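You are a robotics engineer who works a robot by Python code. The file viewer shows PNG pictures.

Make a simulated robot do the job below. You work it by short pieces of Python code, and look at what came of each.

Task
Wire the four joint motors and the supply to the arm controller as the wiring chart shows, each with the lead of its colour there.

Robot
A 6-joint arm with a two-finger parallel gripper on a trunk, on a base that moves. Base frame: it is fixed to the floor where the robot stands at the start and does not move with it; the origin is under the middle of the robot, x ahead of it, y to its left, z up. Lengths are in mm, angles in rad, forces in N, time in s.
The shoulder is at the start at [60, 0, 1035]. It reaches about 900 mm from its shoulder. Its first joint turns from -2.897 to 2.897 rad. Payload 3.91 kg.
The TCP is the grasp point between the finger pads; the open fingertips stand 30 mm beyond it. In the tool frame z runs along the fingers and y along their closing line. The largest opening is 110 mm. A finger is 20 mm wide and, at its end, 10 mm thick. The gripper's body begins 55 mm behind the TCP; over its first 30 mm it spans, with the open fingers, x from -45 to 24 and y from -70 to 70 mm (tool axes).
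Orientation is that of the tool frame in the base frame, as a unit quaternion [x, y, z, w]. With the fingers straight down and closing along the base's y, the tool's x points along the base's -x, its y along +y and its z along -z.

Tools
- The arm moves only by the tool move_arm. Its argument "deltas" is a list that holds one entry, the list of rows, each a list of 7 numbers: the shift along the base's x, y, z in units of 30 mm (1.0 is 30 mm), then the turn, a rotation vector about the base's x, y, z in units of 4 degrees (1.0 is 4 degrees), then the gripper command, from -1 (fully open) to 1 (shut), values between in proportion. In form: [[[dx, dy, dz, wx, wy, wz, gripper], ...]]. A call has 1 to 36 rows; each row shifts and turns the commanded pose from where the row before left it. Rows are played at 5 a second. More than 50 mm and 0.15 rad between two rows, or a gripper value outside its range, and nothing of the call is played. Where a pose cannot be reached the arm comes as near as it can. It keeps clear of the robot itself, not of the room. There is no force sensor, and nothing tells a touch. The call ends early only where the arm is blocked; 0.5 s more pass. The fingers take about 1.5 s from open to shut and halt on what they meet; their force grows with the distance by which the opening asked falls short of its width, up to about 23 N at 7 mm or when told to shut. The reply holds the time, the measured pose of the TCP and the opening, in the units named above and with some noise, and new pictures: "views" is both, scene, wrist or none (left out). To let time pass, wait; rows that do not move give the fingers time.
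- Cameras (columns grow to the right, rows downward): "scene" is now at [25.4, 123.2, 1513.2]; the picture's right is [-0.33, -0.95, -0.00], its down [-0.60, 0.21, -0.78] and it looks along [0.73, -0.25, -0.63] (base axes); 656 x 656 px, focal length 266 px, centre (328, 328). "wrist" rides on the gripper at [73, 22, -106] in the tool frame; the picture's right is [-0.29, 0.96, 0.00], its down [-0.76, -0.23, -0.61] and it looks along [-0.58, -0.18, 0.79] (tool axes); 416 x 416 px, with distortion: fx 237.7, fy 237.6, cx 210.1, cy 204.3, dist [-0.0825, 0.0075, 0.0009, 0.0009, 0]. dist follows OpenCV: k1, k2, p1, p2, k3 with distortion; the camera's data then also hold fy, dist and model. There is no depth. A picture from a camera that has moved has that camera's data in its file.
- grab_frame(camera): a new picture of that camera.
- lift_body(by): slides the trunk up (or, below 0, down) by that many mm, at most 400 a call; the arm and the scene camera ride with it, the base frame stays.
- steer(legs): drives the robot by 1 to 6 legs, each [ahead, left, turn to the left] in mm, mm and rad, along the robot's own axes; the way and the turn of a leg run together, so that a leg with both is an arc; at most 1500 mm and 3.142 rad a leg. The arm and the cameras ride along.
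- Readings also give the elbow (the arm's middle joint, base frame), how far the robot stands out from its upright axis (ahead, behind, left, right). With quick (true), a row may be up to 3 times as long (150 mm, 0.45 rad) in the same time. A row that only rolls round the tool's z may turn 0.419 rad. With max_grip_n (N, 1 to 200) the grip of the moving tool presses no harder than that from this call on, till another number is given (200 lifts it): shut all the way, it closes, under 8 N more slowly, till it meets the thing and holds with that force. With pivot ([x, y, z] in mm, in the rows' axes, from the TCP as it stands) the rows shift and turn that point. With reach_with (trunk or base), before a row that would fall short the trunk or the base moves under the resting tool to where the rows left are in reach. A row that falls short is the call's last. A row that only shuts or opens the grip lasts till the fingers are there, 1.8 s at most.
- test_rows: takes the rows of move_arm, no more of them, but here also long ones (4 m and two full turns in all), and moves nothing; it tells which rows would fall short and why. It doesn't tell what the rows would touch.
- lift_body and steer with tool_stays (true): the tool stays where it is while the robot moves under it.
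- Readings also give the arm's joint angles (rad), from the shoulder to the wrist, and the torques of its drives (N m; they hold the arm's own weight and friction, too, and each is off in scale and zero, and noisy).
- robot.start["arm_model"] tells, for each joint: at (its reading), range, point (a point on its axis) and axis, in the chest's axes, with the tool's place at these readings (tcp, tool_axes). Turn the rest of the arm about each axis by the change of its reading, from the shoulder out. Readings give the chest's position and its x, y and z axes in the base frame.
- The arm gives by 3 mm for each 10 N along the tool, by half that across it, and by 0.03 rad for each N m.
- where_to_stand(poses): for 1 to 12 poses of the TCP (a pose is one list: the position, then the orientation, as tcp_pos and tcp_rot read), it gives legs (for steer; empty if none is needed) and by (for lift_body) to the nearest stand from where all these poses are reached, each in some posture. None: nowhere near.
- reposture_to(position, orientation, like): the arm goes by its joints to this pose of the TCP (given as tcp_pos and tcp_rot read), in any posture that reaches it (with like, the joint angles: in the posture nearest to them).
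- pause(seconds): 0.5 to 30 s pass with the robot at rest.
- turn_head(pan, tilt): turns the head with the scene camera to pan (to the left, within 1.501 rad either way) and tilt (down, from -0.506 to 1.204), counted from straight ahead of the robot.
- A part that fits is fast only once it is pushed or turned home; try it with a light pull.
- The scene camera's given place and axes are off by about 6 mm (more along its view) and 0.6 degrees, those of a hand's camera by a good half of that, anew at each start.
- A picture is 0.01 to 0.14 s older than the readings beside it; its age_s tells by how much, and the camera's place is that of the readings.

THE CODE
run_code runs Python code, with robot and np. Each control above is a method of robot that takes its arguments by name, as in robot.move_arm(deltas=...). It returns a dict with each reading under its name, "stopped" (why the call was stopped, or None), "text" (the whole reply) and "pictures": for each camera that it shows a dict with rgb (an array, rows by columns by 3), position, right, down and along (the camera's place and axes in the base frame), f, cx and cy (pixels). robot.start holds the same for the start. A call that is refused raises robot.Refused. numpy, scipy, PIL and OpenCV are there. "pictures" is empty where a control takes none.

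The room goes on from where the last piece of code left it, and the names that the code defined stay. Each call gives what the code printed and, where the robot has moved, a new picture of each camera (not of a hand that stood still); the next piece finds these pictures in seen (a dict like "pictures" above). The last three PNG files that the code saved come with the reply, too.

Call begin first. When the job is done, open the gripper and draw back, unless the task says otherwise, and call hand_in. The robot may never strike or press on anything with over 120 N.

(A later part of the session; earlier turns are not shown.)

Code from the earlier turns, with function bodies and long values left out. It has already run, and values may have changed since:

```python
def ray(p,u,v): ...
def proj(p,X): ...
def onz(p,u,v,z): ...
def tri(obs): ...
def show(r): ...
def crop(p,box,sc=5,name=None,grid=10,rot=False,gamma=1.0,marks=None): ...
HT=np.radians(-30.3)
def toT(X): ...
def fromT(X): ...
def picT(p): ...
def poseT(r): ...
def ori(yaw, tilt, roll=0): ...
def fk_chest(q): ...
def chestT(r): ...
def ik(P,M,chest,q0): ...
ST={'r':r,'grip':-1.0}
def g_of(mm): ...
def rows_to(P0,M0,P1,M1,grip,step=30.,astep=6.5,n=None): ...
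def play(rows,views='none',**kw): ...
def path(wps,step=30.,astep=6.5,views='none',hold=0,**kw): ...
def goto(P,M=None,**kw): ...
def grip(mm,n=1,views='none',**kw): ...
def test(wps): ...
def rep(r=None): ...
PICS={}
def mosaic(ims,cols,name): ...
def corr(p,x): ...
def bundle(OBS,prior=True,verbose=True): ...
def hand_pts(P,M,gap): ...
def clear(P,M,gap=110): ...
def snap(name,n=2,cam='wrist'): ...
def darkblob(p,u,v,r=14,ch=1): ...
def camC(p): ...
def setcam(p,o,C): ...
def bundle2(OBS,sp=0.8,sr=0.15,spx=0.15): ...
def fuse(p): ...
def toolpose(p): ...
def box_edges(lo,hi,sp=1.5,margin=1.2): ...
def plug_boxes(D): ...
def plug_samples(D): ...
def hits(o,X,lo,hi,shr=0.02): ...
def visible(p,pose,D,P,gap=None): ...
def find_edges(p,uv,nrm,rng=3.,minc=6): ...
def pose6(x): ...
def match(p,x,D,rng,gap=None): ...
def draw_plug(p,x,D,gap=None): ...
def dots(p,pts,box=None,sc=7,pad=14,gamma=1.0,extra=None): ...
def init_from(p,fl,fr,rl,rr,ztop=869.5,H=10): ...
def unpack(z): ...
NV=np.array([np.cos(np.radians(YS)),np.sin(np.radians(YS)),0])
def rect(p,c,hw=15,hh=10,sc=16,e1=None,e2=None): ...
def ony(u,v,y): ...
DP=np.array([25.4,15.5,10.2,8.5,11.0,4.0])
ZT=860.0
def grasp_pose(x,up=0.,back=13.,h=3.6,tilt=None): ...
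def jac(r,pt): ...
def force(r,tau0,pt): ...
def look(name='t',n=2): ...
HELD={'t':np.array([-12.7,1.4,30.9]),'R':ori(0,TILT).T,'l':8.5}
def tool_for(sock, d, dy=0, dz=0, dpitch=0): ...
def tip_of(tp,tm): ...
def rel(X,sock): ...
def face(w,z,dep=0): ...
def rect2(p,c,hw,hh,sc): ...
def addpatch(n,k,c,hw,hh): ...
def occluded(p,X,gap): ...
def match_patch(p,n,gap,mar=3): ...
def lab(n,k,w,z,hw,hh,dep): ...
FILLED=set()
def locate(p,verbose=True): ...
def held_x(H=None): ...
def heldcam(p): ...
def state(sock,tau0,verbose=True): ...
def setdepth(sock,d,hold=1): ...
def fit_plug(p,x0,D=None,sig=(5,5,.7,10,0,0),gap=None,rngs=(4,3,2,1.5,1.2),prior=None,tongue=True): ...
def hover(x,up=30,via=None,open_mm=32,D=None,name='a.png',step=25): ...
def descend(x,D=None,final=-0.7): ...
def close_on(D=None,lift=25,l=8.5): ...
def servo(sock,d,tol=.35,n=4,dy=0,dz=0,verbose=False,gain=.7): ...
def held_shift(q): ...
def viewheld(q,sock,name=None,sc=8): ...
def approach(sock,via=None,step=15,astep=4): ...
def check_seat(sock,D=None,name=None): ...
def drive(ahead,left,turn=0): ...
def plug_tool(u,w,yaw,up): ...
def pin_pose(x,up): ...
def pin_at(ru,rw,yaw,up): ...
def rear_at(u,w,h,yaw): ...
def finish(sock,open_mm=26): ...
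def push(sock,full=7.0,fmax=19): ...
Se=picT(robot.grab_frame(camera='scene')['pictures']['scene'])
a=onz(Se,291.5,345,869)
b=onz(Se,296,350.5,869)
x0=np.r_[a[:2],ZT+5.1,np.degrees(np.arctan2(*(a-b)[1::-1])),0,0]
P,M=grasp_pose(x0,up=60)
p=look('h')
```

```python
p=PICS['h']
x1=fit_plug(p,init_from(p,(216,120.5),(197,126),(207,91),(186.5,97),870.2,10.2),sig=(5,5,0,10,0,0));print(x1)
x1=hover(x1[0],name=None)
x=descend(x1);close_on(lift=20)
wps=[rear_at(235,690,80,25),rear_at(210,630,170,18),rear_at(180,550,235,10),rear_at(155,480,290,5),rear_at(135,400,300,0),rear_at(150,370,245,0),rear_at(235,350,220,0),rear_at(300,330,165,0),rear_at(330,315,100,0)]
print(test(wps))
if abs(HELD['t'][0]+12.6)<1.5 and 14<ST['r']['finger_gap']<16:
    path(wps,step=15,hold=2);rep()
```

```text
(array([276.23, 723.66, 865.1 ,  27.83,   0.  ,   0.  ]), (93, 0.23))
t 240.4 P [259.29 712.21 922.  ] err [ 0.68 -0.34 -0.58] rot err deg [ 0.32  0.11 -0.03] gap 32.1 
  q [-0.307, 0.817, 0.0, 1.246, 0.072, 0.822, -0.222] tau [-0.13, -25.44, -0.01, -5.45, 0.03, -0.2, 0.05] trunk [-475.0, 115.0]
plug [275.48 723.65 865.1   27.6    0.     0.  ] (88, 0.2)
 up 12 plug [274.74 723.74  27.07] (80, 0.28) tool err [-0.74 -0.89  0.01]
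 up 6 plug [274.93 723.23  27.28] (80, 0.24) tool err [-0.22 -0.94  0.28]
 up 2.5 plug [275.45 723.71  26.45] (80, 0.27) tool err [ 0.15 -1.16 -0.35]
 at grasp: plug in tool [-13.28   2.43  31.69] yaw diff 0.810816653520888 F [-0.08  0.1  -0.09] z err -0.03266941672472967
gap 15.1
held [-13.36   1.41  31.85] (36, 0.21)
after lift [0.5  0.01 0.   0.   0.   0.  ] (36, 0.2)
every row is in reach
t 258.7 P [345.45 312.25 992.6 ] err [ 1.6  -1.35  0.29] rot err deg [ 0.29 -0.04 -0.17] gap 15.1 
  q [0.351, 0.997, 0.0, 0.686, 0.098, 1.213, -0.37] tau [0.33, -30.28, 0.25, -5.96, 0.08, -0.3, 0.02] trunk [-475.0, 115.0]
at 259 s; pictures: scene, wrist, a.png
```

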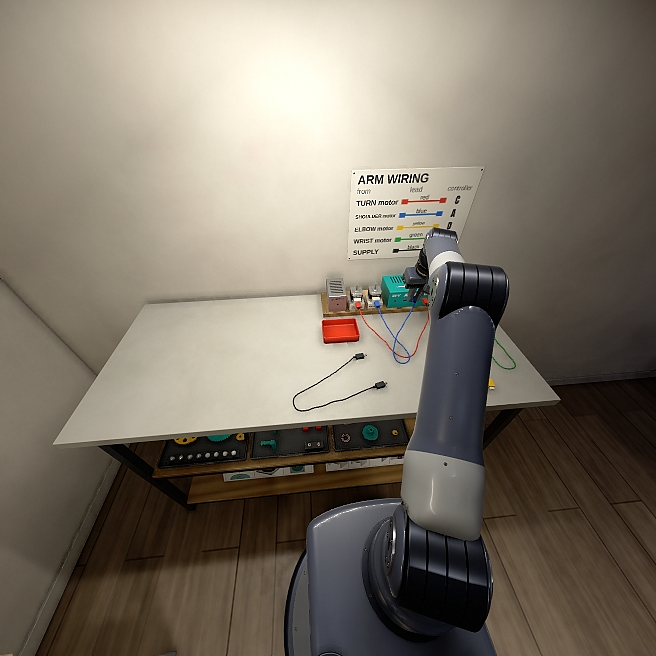

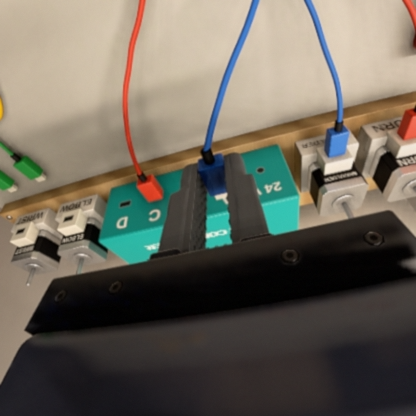

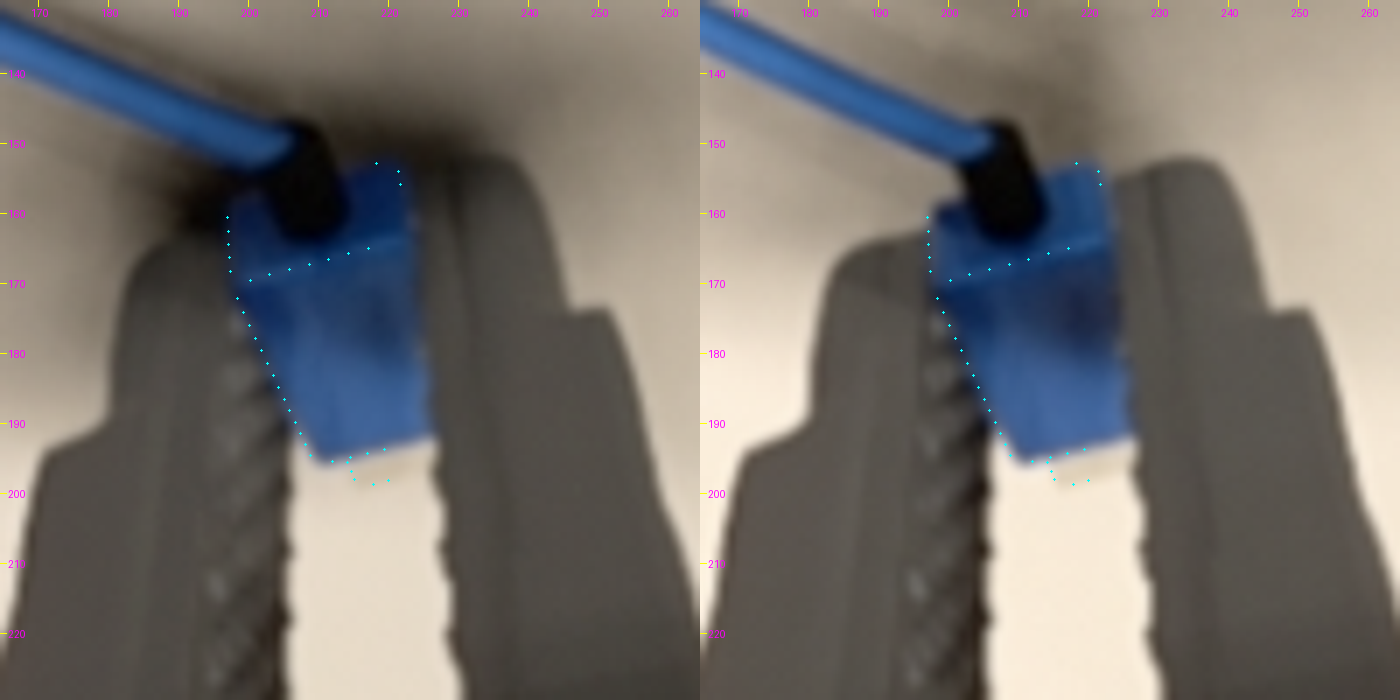

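```python
print(test([tool_for('A',20),tool_for('A',-14)]))
q=approach('A')
ok=push('A')
```

```text
every row is in reach
clear [('ctrl', 28.3), ('mL', 32.9)]
t 260.2 P [366.03 310.72 936.8 ] err [ 1.02  0.37 -1.37] rot err deg [ 0.22 -0.22 -0.22] gap 15.1 
  q [0.342, 1.114, 0.0, 0.627, 0.096, 1.15, -0.351] tau [0.13, -31.27, -0.04, -6.13, 0.1, -0.22, -0.01] trunk [-475.0, 115.0]
  loc ['D', 'EL', 'mEL1', 'mSH2'] dx [0.29 0.24 0.52] [-0.01 -0.01  0.07] res 0.16
 servo e [-11.61  -0.84  -0.57] rot [ 0.24 -0.27 -0.2 ]
  loc ['D', 'EL', 'mSH2'] dx [-0.62 -0.24  0.14] [ 0.   -0.02 -0.01] res 0.09
 servo e [ 0.71  0.51 -0.1 ] rot [ 0.2  -0.26 -0.28]
 servo e [-3.78  0.52 -0.1 ] rot [ 0.2  -0.26 -0.28]
 servo e [-1.07 -0.83 -0.09] rot [ 0.19 -0.22 -0.26]
 servo e [ 0.75 -0.03  0.32] rot [ 0.17 -0.24 -0.27]
shift in hand 0.6
 cmd [-2.03  0.81  0.53] tip [-0.78 -0.14  0.29] F [ 0.35 -0.04 -0.22] rot [ 0.18 -0.27 -0.26] gap 15.1
 cmd [-0.53  0.81  0.53] tip [ 0.89 -0.37 -0.33] F [ 0.6  -0.17  2.22] rot [ 0.19 -0.2  -0.26] gap 15.1
 cmd [0.97 0.81 0.53] tip [ 1.86 -0.05 -0.25] F [2.89 0.54 1.73] rot [ 0.21  0.05 -0.27] gap 15.1
 cmd [2.47 0.81 0.53] tip [ 2.46 -0.03 -0.32] F [ 5.22 -0.61  2.1 ] rot [ 0.24  0.14 -0.22] gap 15.1
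 cmd [3.97 0.81 0.53] tip [ 3.32  0.06 -0.38] F [ 8.46 -0.21  0.04] rot [ 0.18  0.24 -0.31] gap 15.1
 cmd [5.47 0.81 0.53] tip [ 4.21  0.05 -0.39] F [10.65 -0.16  1.04] rot [ 0.21  0.49 -0.33] gap 15.1
 cmd [6.97 0.81 0.53] tip [ 5.1  -0.02 -0.4 ] F [14.41 -2.11 -1.39] rot [ 0.29  0.48 -0.2 ] gap 15.1
 cmd [8.47 0.81 0.53] tip [ 7.7  -0.02 -0.42] F [10.72 -1.72  1.47] rot [ 0.26  0.44 -0.23] gap 15.1
 cmd [9.97 0.81 0.53] tip [ 8.88 -0.16 -0.43] F [11.38 -1.95 -0.09] rot [ 0.27  0.37 -0.2 ] gap 15.1
 cmd [11.47  0.81  0.53] tip [ 8.99 -0.18 -0.43] F [13.85 -2.57 -0.56] rot [ 0.32  0.42 -0.22] gap 15.1
 cmd [12.97  0.81  0.53] tip [ 8.99 -0.17 -0.47] F [19.47 -2.18 -0.17] rot [ 0.31  0.87 -0.28] gap 15.1
shift in hand 0.8 ok True
at 269 s; pictures: scene, wrist, a.png
```

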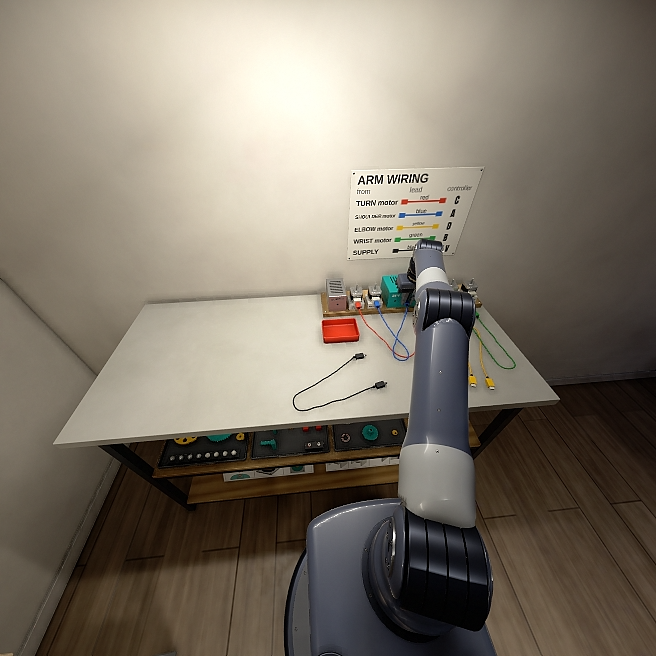

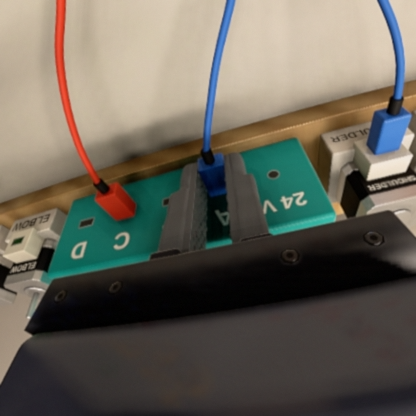

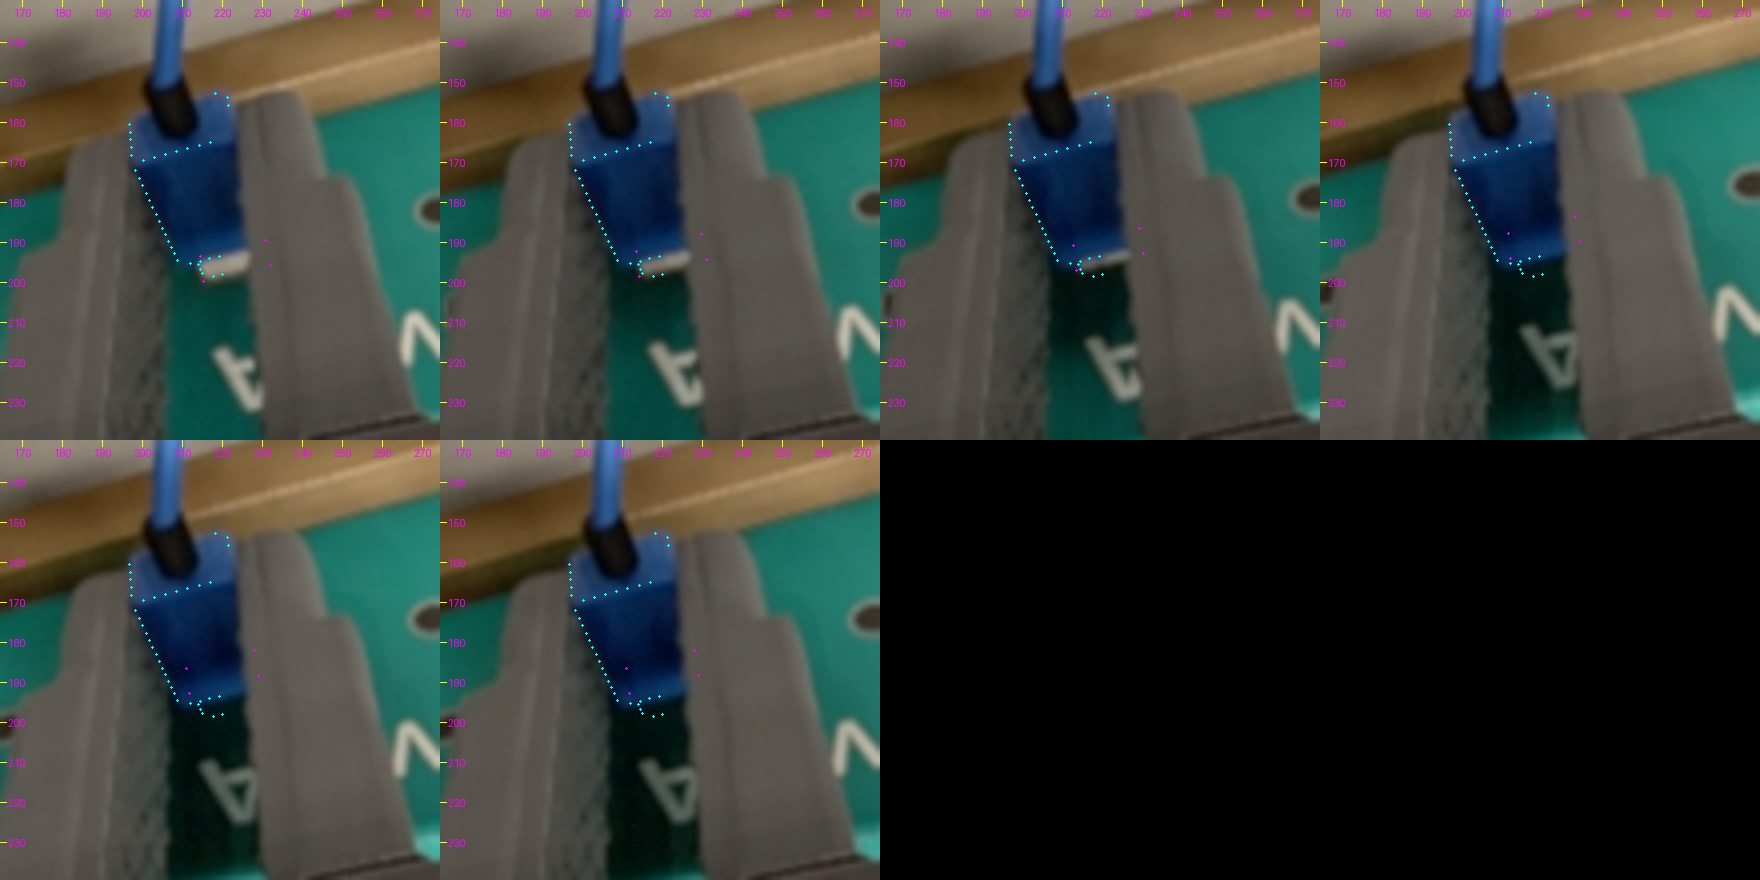

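```python
finish('A')
goto((250,480,1080),ori(0,15))
def drive(ahead,left,turn=0):
    r=robot.steer(legs=[[ahead,left,turn]]);ST['r']=r;p=look('t',1);ST['P'],ST['M']=toolpose(p);print(r['stopped'],'chest',chestT(r)[0],'heading',np.degrees(r['robot x, y, heading'][2]-HT));return r
r=drive(0,-310)
ST['grip']=-1
wps=[((270,120,985),ori(0,5))];print(test(wps));path(wps,hold=3);rep()
p=look('yg');crop(p,(0,0,416,280),3.5,'b.png',grid=20)
```

```text
cmd [7.15 0.81 0.53] tip [ 8.98 -0.16 -0.35] F [ 5.42 -0.38  0.02] rot [ 0.16  0.08 -0.19] gap 15.1
 cmd [4.65 0.81 0.53] tip [ 9.   -0.15 -0.29] F [-6.69  1.22  4.42] rot [ 0.11 -0.51 -0.24] gap 15.1
 cmd [11.45  0.81  0.53] tip [ 8.99 -0.17 -0.44] F [12.98 -2.45 -0.56] rot [ 0.31  0.46 -0.2 ] gap 15.1
 cmd [7.35 0.81 0.53] tip [ 9.03 -0.17 -0.37] F [ 2.13 -0.27  0.84] rot [ 0.16 -0.17 -0.24] gap 15.1
  loc ['lD', 'D', 'EL', 'mSH2'] dx [ 0.46 -0.18  0.53] [0.01 0.01 0.05] res 0.15
A housing front rel. to face [0.2  0.38 0.  ] [-0.65  0.    0.  ] (33, 0.2)
None chest [-350.8   212.43 1034.5 ] heading -0.29594625998596397
every row is in reach
t 280.4 P [270.37 119.65 983.6 ] err [ 0.37 -0.35 -1.4 ] rot err deg [ 0.11 -0.2  -0.11] gap 109.8 
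  q [0.166, 0.784, 0.0, 1.079, 0.017, 1.189, -0.169] tau [-0.25, -25.85, 0.0, -5.26, 0.02, -0.14, 0.05] trunk [-475.0, 115.0]
at 280 s; pictures: scene, wrist, a.png, b.png
```

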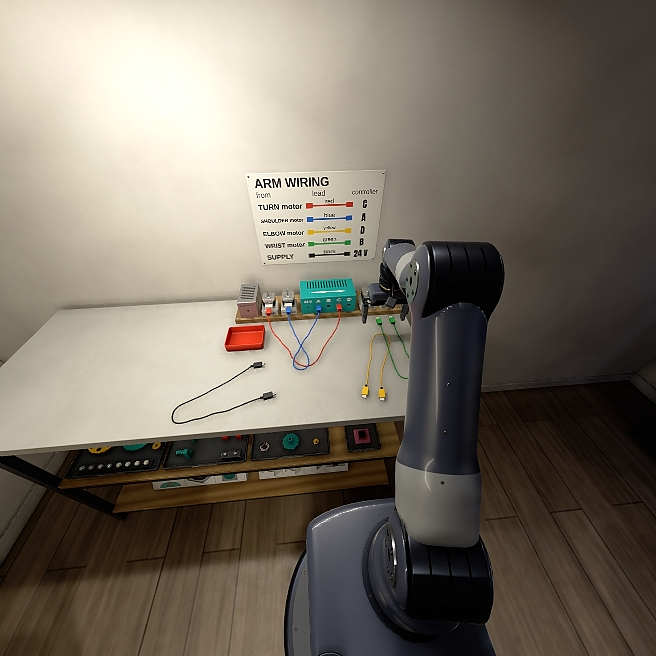

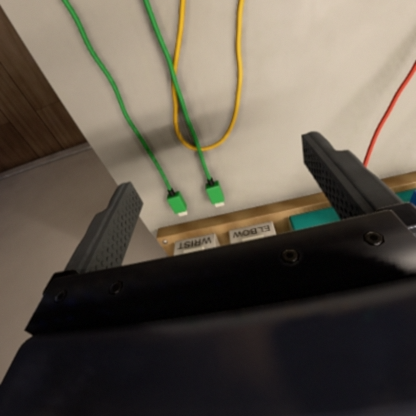

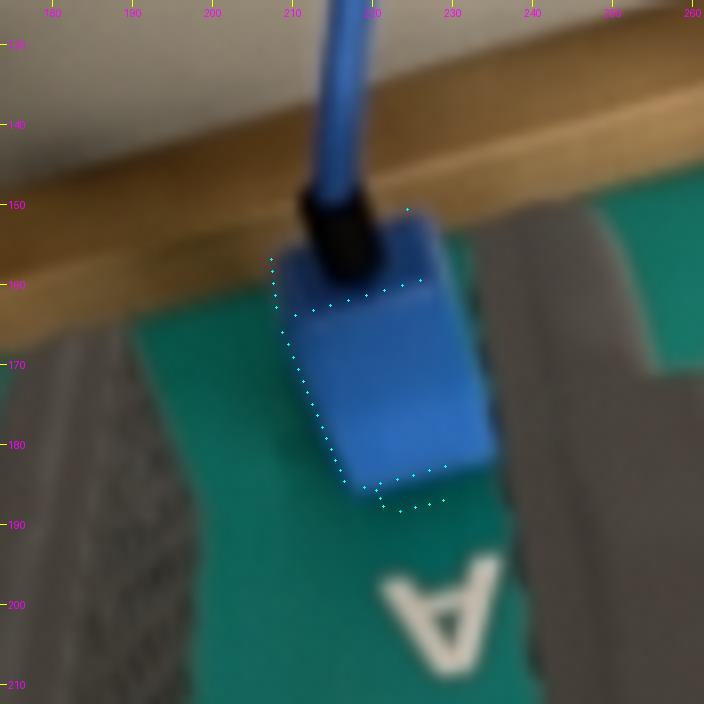

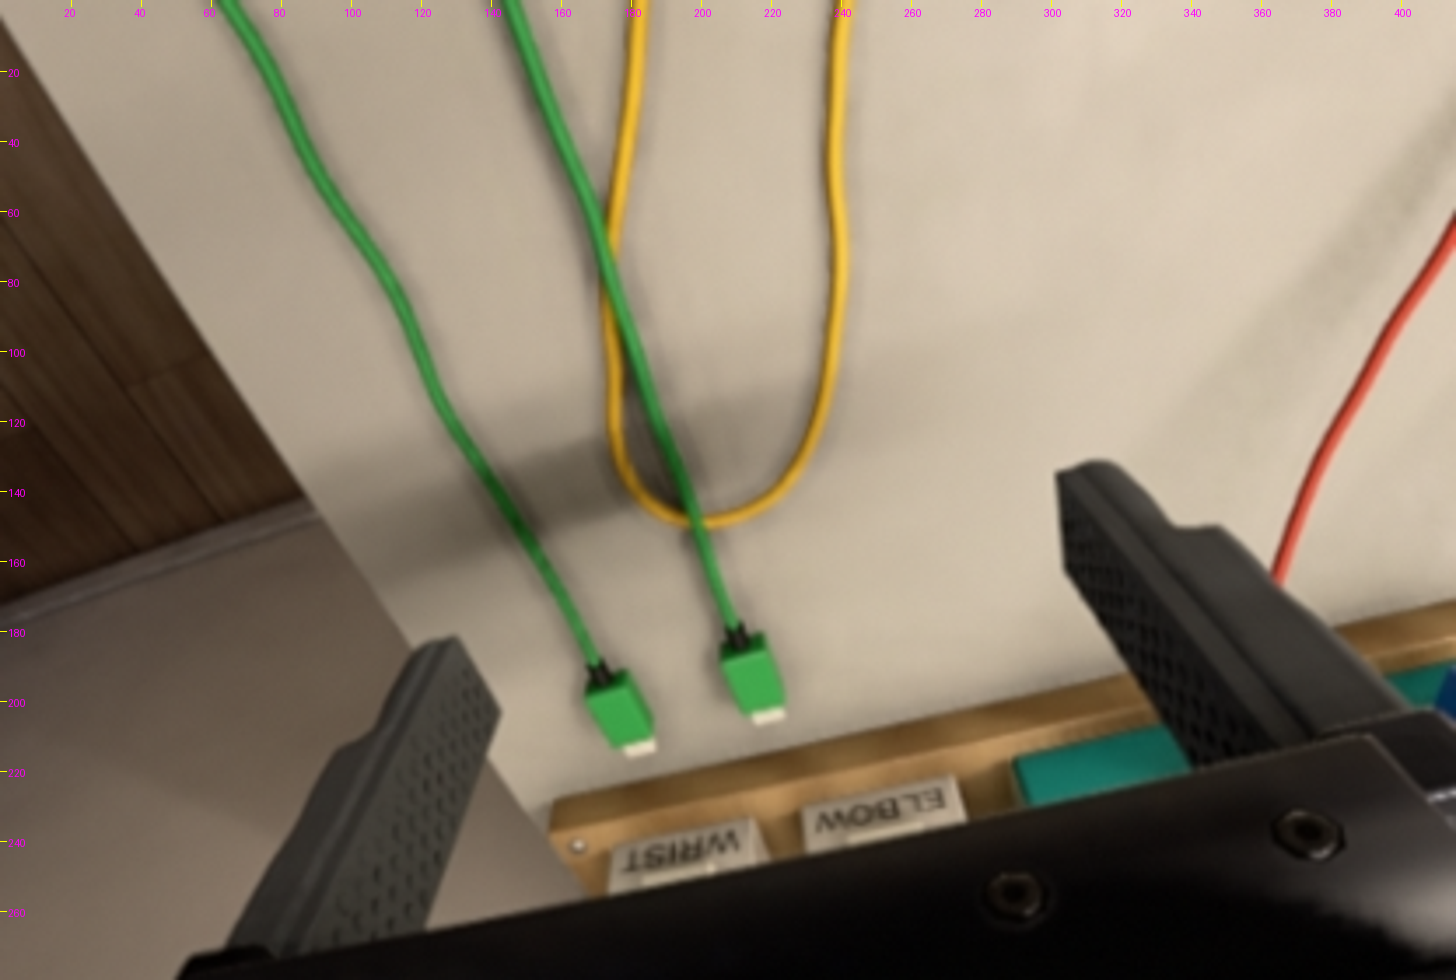

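```python
p=PICS['yg'];print('bight',onz(p,202,149,863),onz(p,174,110,863),onz(p,238,110,863))
wps=[((110,185,960),ori(0,5))];path(wps,hold=3);rep()
p=look('y1');crop(p,(60,40,360,260),4,'a.png',grid=20)
```

```text
bight [303.03 102.82 863.  ] [256.72  91.09 863.  ] [274.44 146.96 863.  ]
t 282.3 P [108.5  185.36 961.6 ] err [-1.5   0.36  1.6 ] rot err deg [-0.05 -0.48 -0.25] gap 109.8 
  q [0.072, 0.421, 0.0, 1.751, 0.009, 0.878, -0.073] tau [0.5, -15.01, -0.09, -4.87, 0.11, 0.0, -0.02] trunk [-475.0, 115.0]
at 282 s; pictures: scene, wrist, a.png
```

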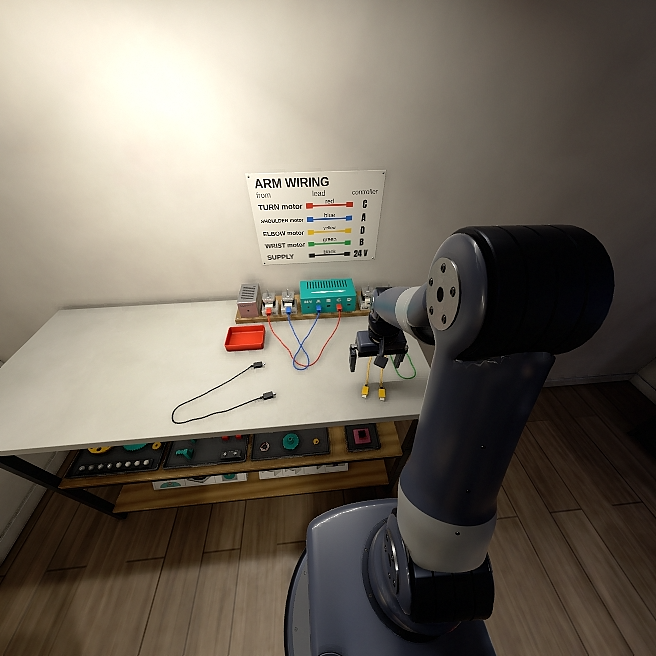

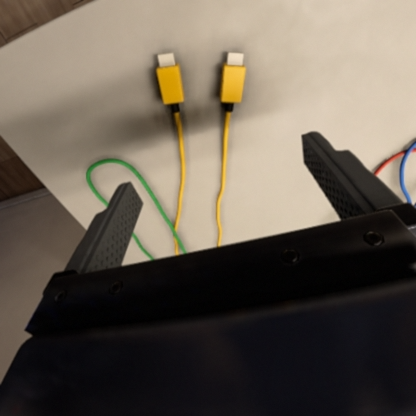

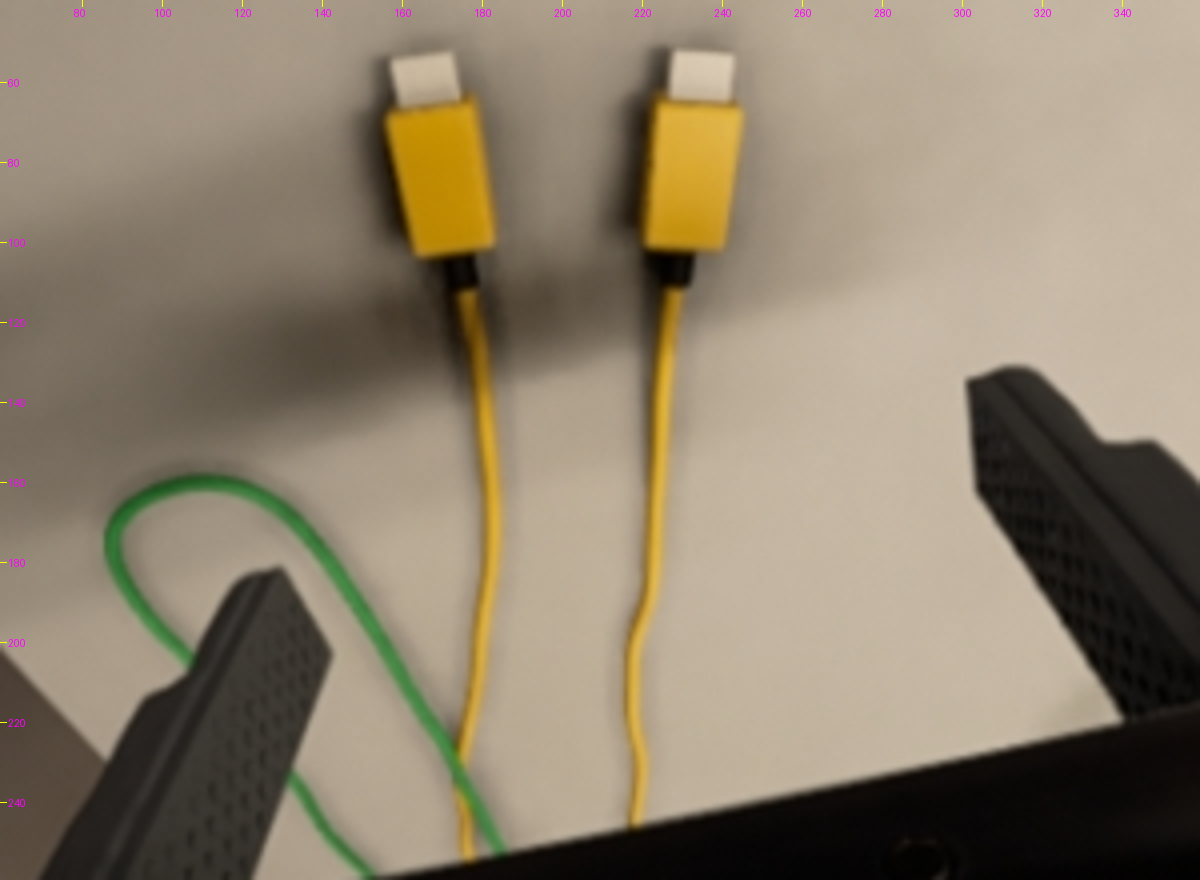

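```python
p=PICS['y1']
XY1=fit_plug(p,init_from(p,(223,65),(245,66),(220.5,101.5),(240.5,102),870.2,10.2),sig=(5,5,0,10,0,0))
XY2=fit_plug(p,init_from(p,(156,68),(178.5,65),(163,103.5),(183.5,101),870.2,10.2),sig=(5,5,0,10,0,0));print(XY1,XY2)
XY1,XY2=XY1[0],XY2[0]
for x in(XY1,XY2):
    P,M=grasp_pose(x);print(ik(P,M,chestT(ST['r']),[0,.6,0,1.5,0,1.2,-2.7]))
P,M=grasp_pose(XY1,up=30)
print(test([((105,195,960),ori(80,10)),(P,M)]))
```

```text
(array([ 68.87, 214.83, 865.1 , 160.62,   0.  ,   0.  ]), (111, 0.3)) (array([ 55.09, 168.42, 865.1 , 167.77,   0.  ,   0.  ]), (110, 0.36))
(array([ 0.05,  0.67,  0.  ,  1.64,  0.08,  1.08, -2.9 ]), np.float64(3.2473012006035576e-13))
(array([ 0.11,  0.65,  0.  ,  1.67, -0.01,  1.08, -3.  ]), np.float64(11.27908557761007))
every row is in reach
at 282 s; pictures: scene, wrist
```

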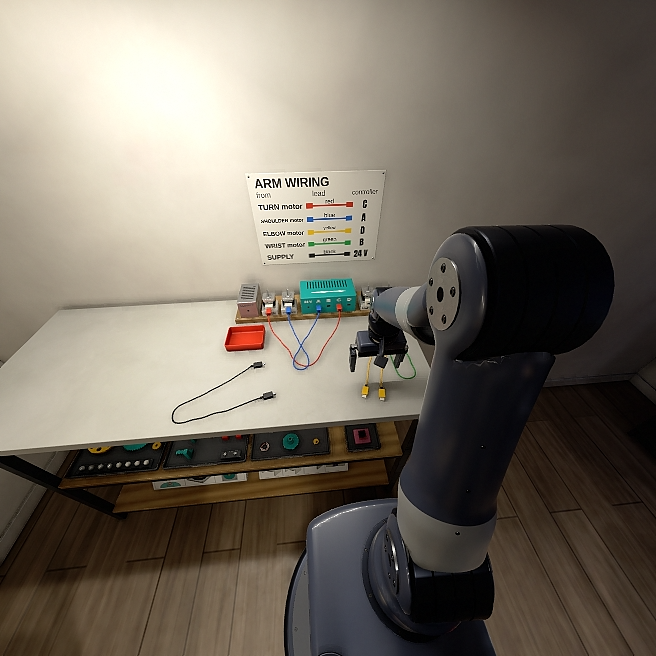

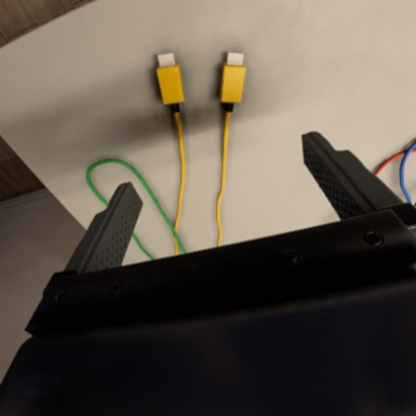

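```python
goto((110,260,1000),ori(0,5))
r=drive(0,-85)
XY1n=hover(XY1,via=[((105,195,970),ori(80,10))])
```

```text
None chest [-351.16  128.02 1034.9 ] heading -0.06676314193363447
t 291.1 P [ 88.06 208.05 923.7 ] err [-0.93 -1.4   1.12] rot err deg [-0.32  0.03  0.1 ] gap 31.9 
  q [-0.152, 0.614, 0.0, 1.607, 0.129, 1.155, -2.717] tau [0.3, -19.53, -0.1, -4.0, 0.15, 0.36, 0.06] trunk [-475.0, 115.0]
plug [ 70.42 213.58 865.1  157.38   0.     0.  ] (89, 0.19)
at 291 s; pictures: scene, wrist, a.png
```

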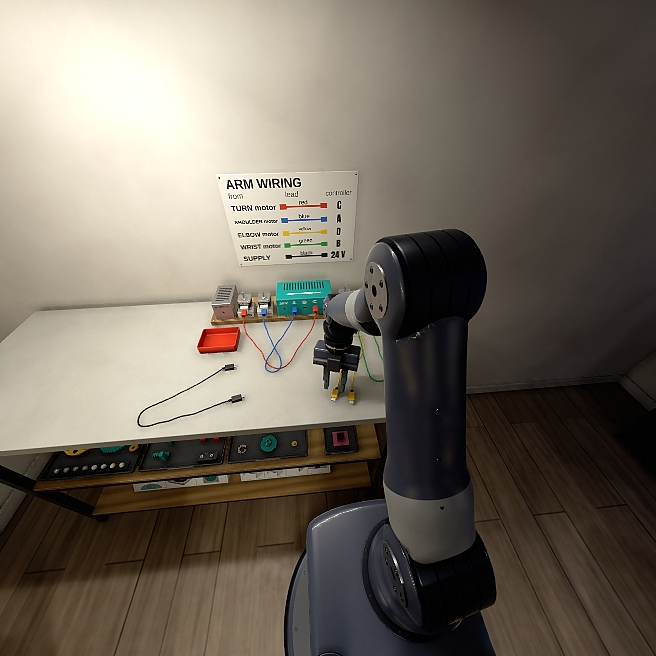

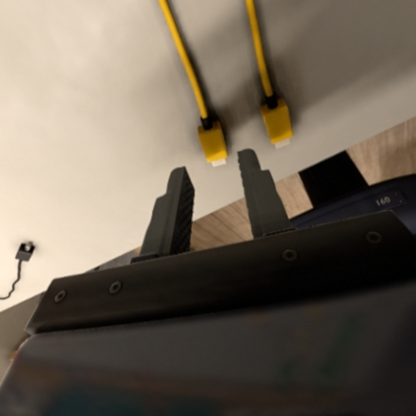

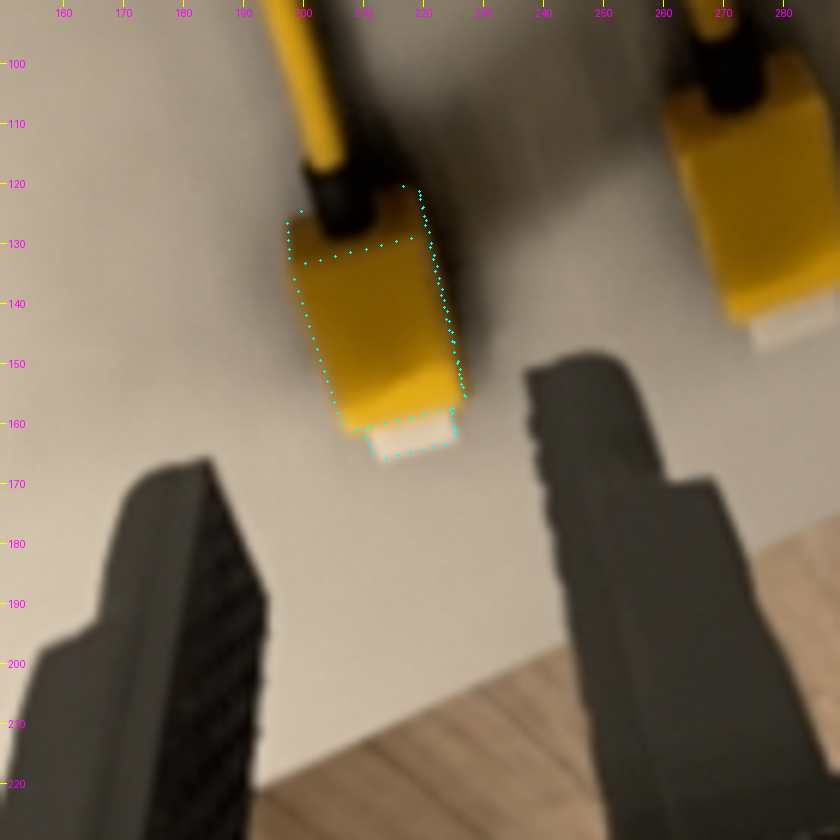

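```python
x=descend(XY1n);close_on(lift=20)
wps=[rear_at(108,250,40,155),rear_at(120,295,55,150)]
print(test(wps))
if abs(HELD['t'][0]+12.6)<1.5 and 14<ST['r']['finger_gap']<16:
    path(wps,step=10,hold=2);rep()
Se=picT(robot.grab_frame(camera='scene')['pictures']['scene']);crop(Se,(260,290,420,420),7,'b.png',grid=10)
```

```text
up 12 plug [ 70.06 213.77 156.99] (83, 0.24) tool err [ 0.65 -0.19  1.22]
 up 6 plug [ 69.73 213.14 158.06] (82, 0.27) tool err [0.1  0.79 0.74]
 up 2.5 plug [ 70.01 213.42 158.31] (84, 0.26) tool err [-0.16  0.92 -0.03]
 at grasp: plug in tool [-13.32   1.38  32.1 ] yaw diff 0.6677283859452814 F [-0.12  0.2   0.38] z err 0.29222600743582916
gap 15.0
held [-14.16   1.22  32.07] (33, 0.14)
after lift [-0.01  0.01  0.    0.    0.    0.  ] (34, 0.16)
every row is in reach
at 297 s; pictures: scene, wrist, a.png, b.png
```

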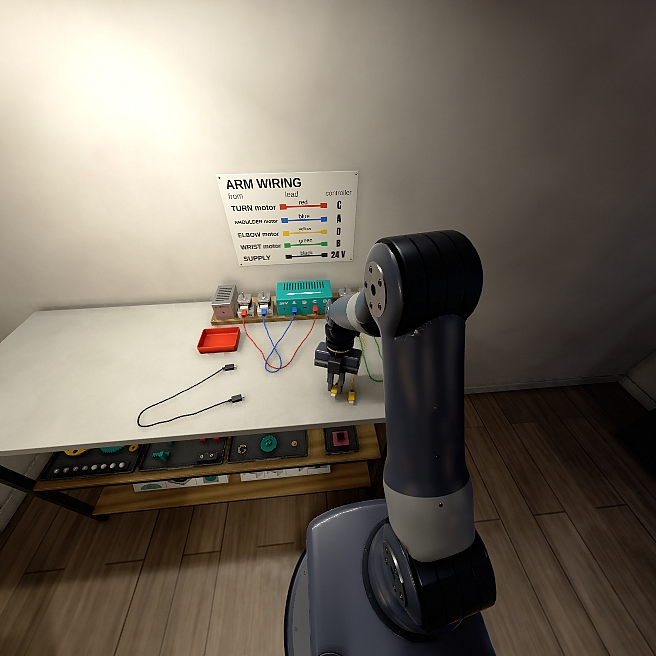

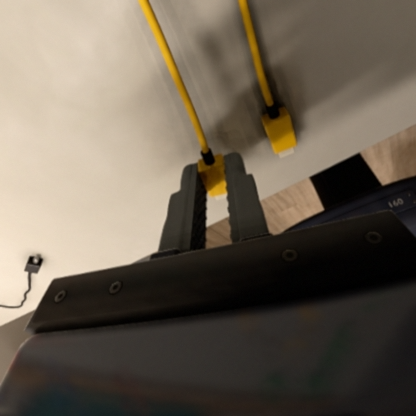

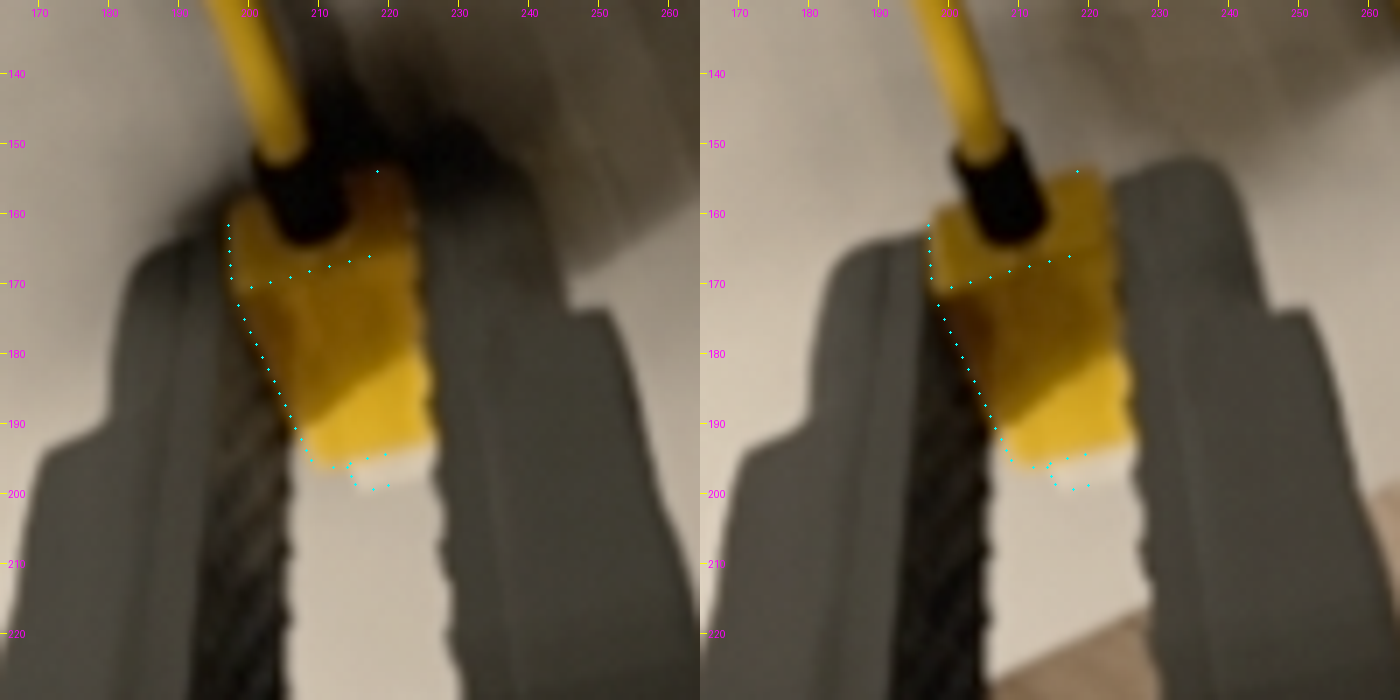

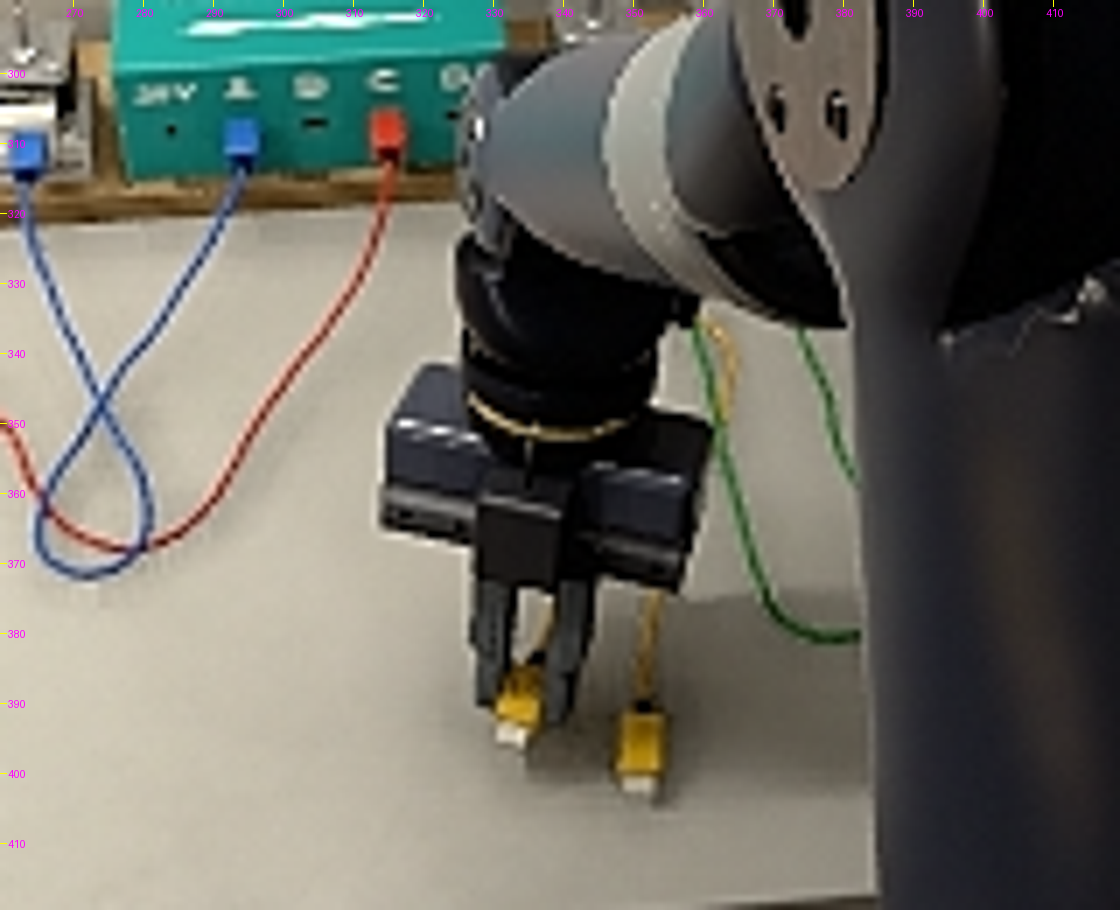

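```python
path(wps,step=10,hold=2);rep()
Se=picT(robot.grab_frame(camera='scene')['pictures']['scene']);crop(Se,(260,290,420,420),7,'b.png',grid=10)
```

```text
t 299.3 P [109.41 302.53 948.4 ] err [ 0.08 -0.04  1.09] rot err deg [ 0.16  0.13 -0.03] gap 15.0 
  q [-0.325, 0.651, 0.0, 1.454, 0.211, 1.22, -2.384] tau [0.74, -21.26, 0.03, -4.36, 0.25, 0.2, -0.04] trunk [-475.0, 115.0]
at 299 s; pictures: scene, wrist, b.png
```

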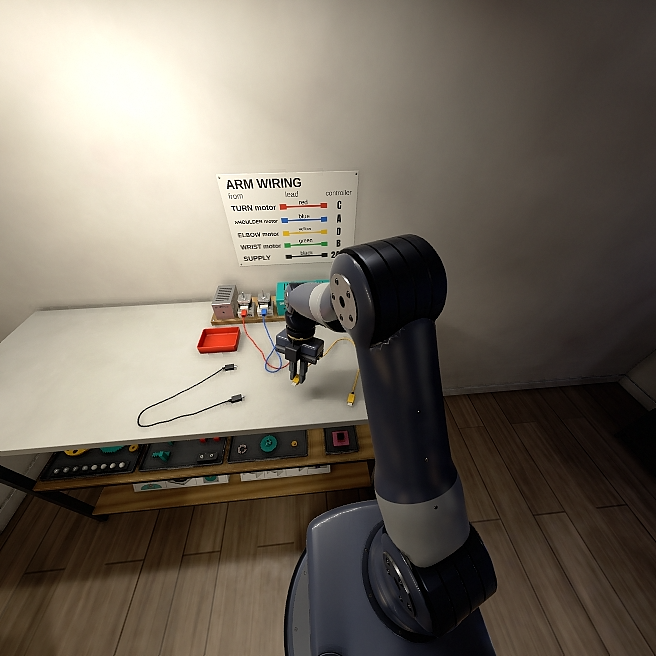

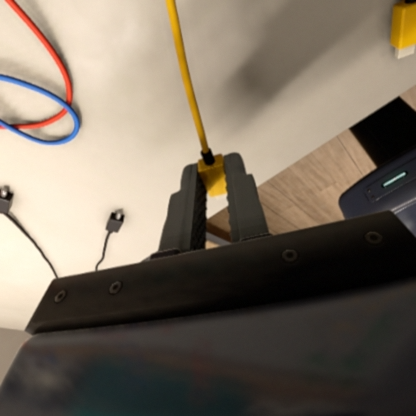

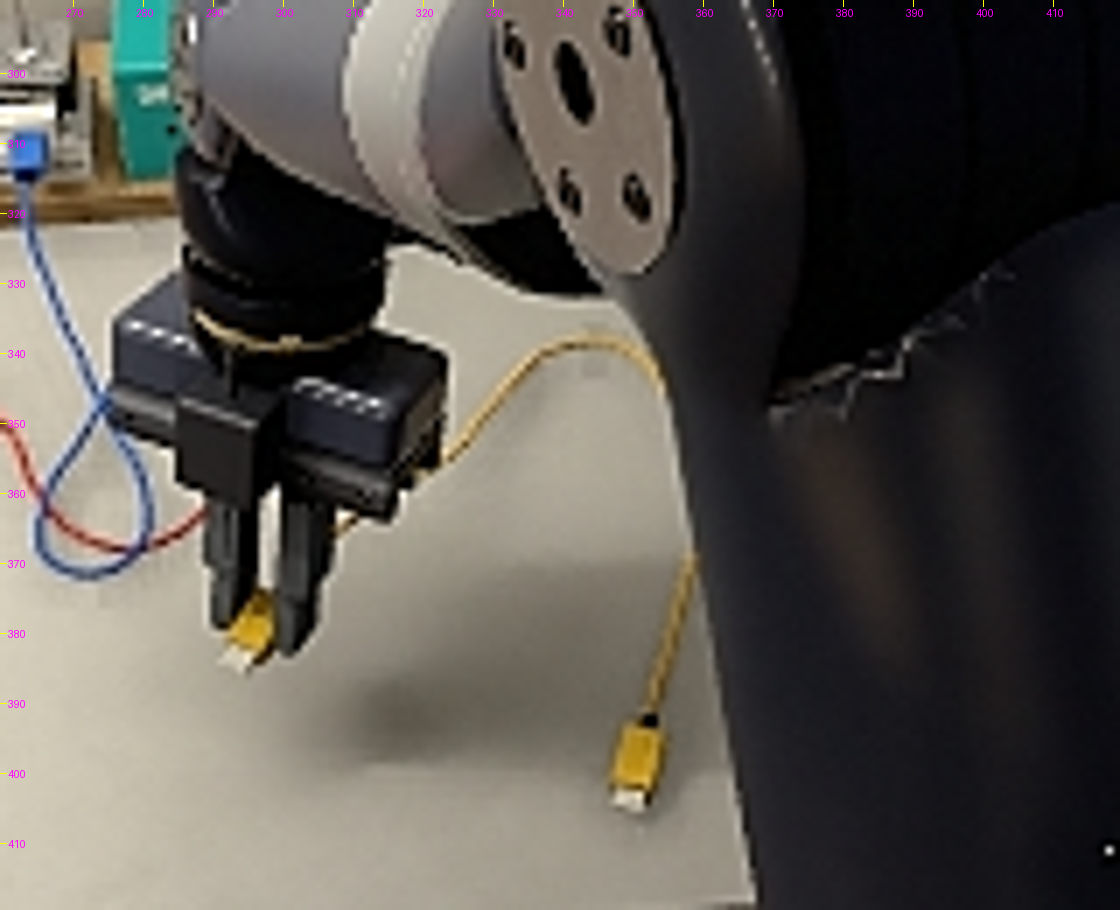

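```python
wps=[rear_at(165,265,150,140),rear_at(225,225,210,100),rear_at(280,200,240,45),rear_at(305,215,270,10),rear_at(280,290,270,0),rear_at(235,325,240,0),rear_at(290,275,200,0),rear_at(325,230,125,0)]
print(test(wps))
q=ST['r']['joint angles']
for P,M in wps: q,e=ik(P,M,chestT(ST['r']),q);print(q,round(e,1))
```

```text
every row is in reach
[-0.23  0.6   0.    1.21  0.21  1.49 -2.25] 0.0
[-0.11  0.64  0.    0.97  0.26  1.55 -1.64] 0.0
[-0.08  0.69  0.    0.8   0.17  1.45 -0.71] 0.0
[-0.14  0.76  0.    0.6   0.01  1.52 -0.03] 0.0
[-0.3   0.73  0.    0.65 -0.08  1.51  0.29] 0.0
[-0.39  0.62  0.    0.91 -0.1   1.37  0.39] 0.0
[-0.27  0.74  0.    0.83 -0.07  1.32  0.27] 0.0
[-0.18  0.86  0.    0.85 -0.05  1.17  0.19] 0.0
at 299 s; pictures: scene, wrist
```

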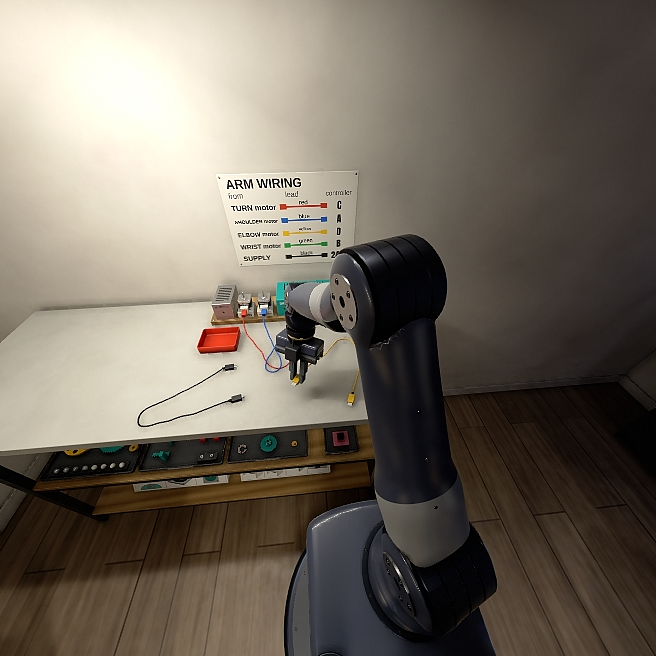

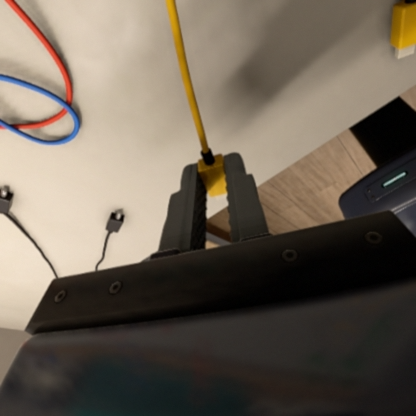

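```python
path(wps[:5],step=15,astep=5,hold=2);rep()
Se=picT(robot.grab_frame(camera='scene')['pictures']['scene']);crop(Se,(240,260,420,420),6,'b.png',grid=10)
```

```text
t 308.9 P [ 291.3   287.78 1162.2 ] err [-1.72 -0.99 -0.11] rot err deg [-0.21  0.31  0.13] gap 15.0 
  q [-0.297, 0.724, 0.0, 0.656, -0.075, 1.515, 0.286] tau [0.05, -25.96, -0.07, -6.29, 0.0, -0.43, 0.02] trunk [-475.0, 115.0]
at 309 s; pictures: scene, wrist, b.png
```

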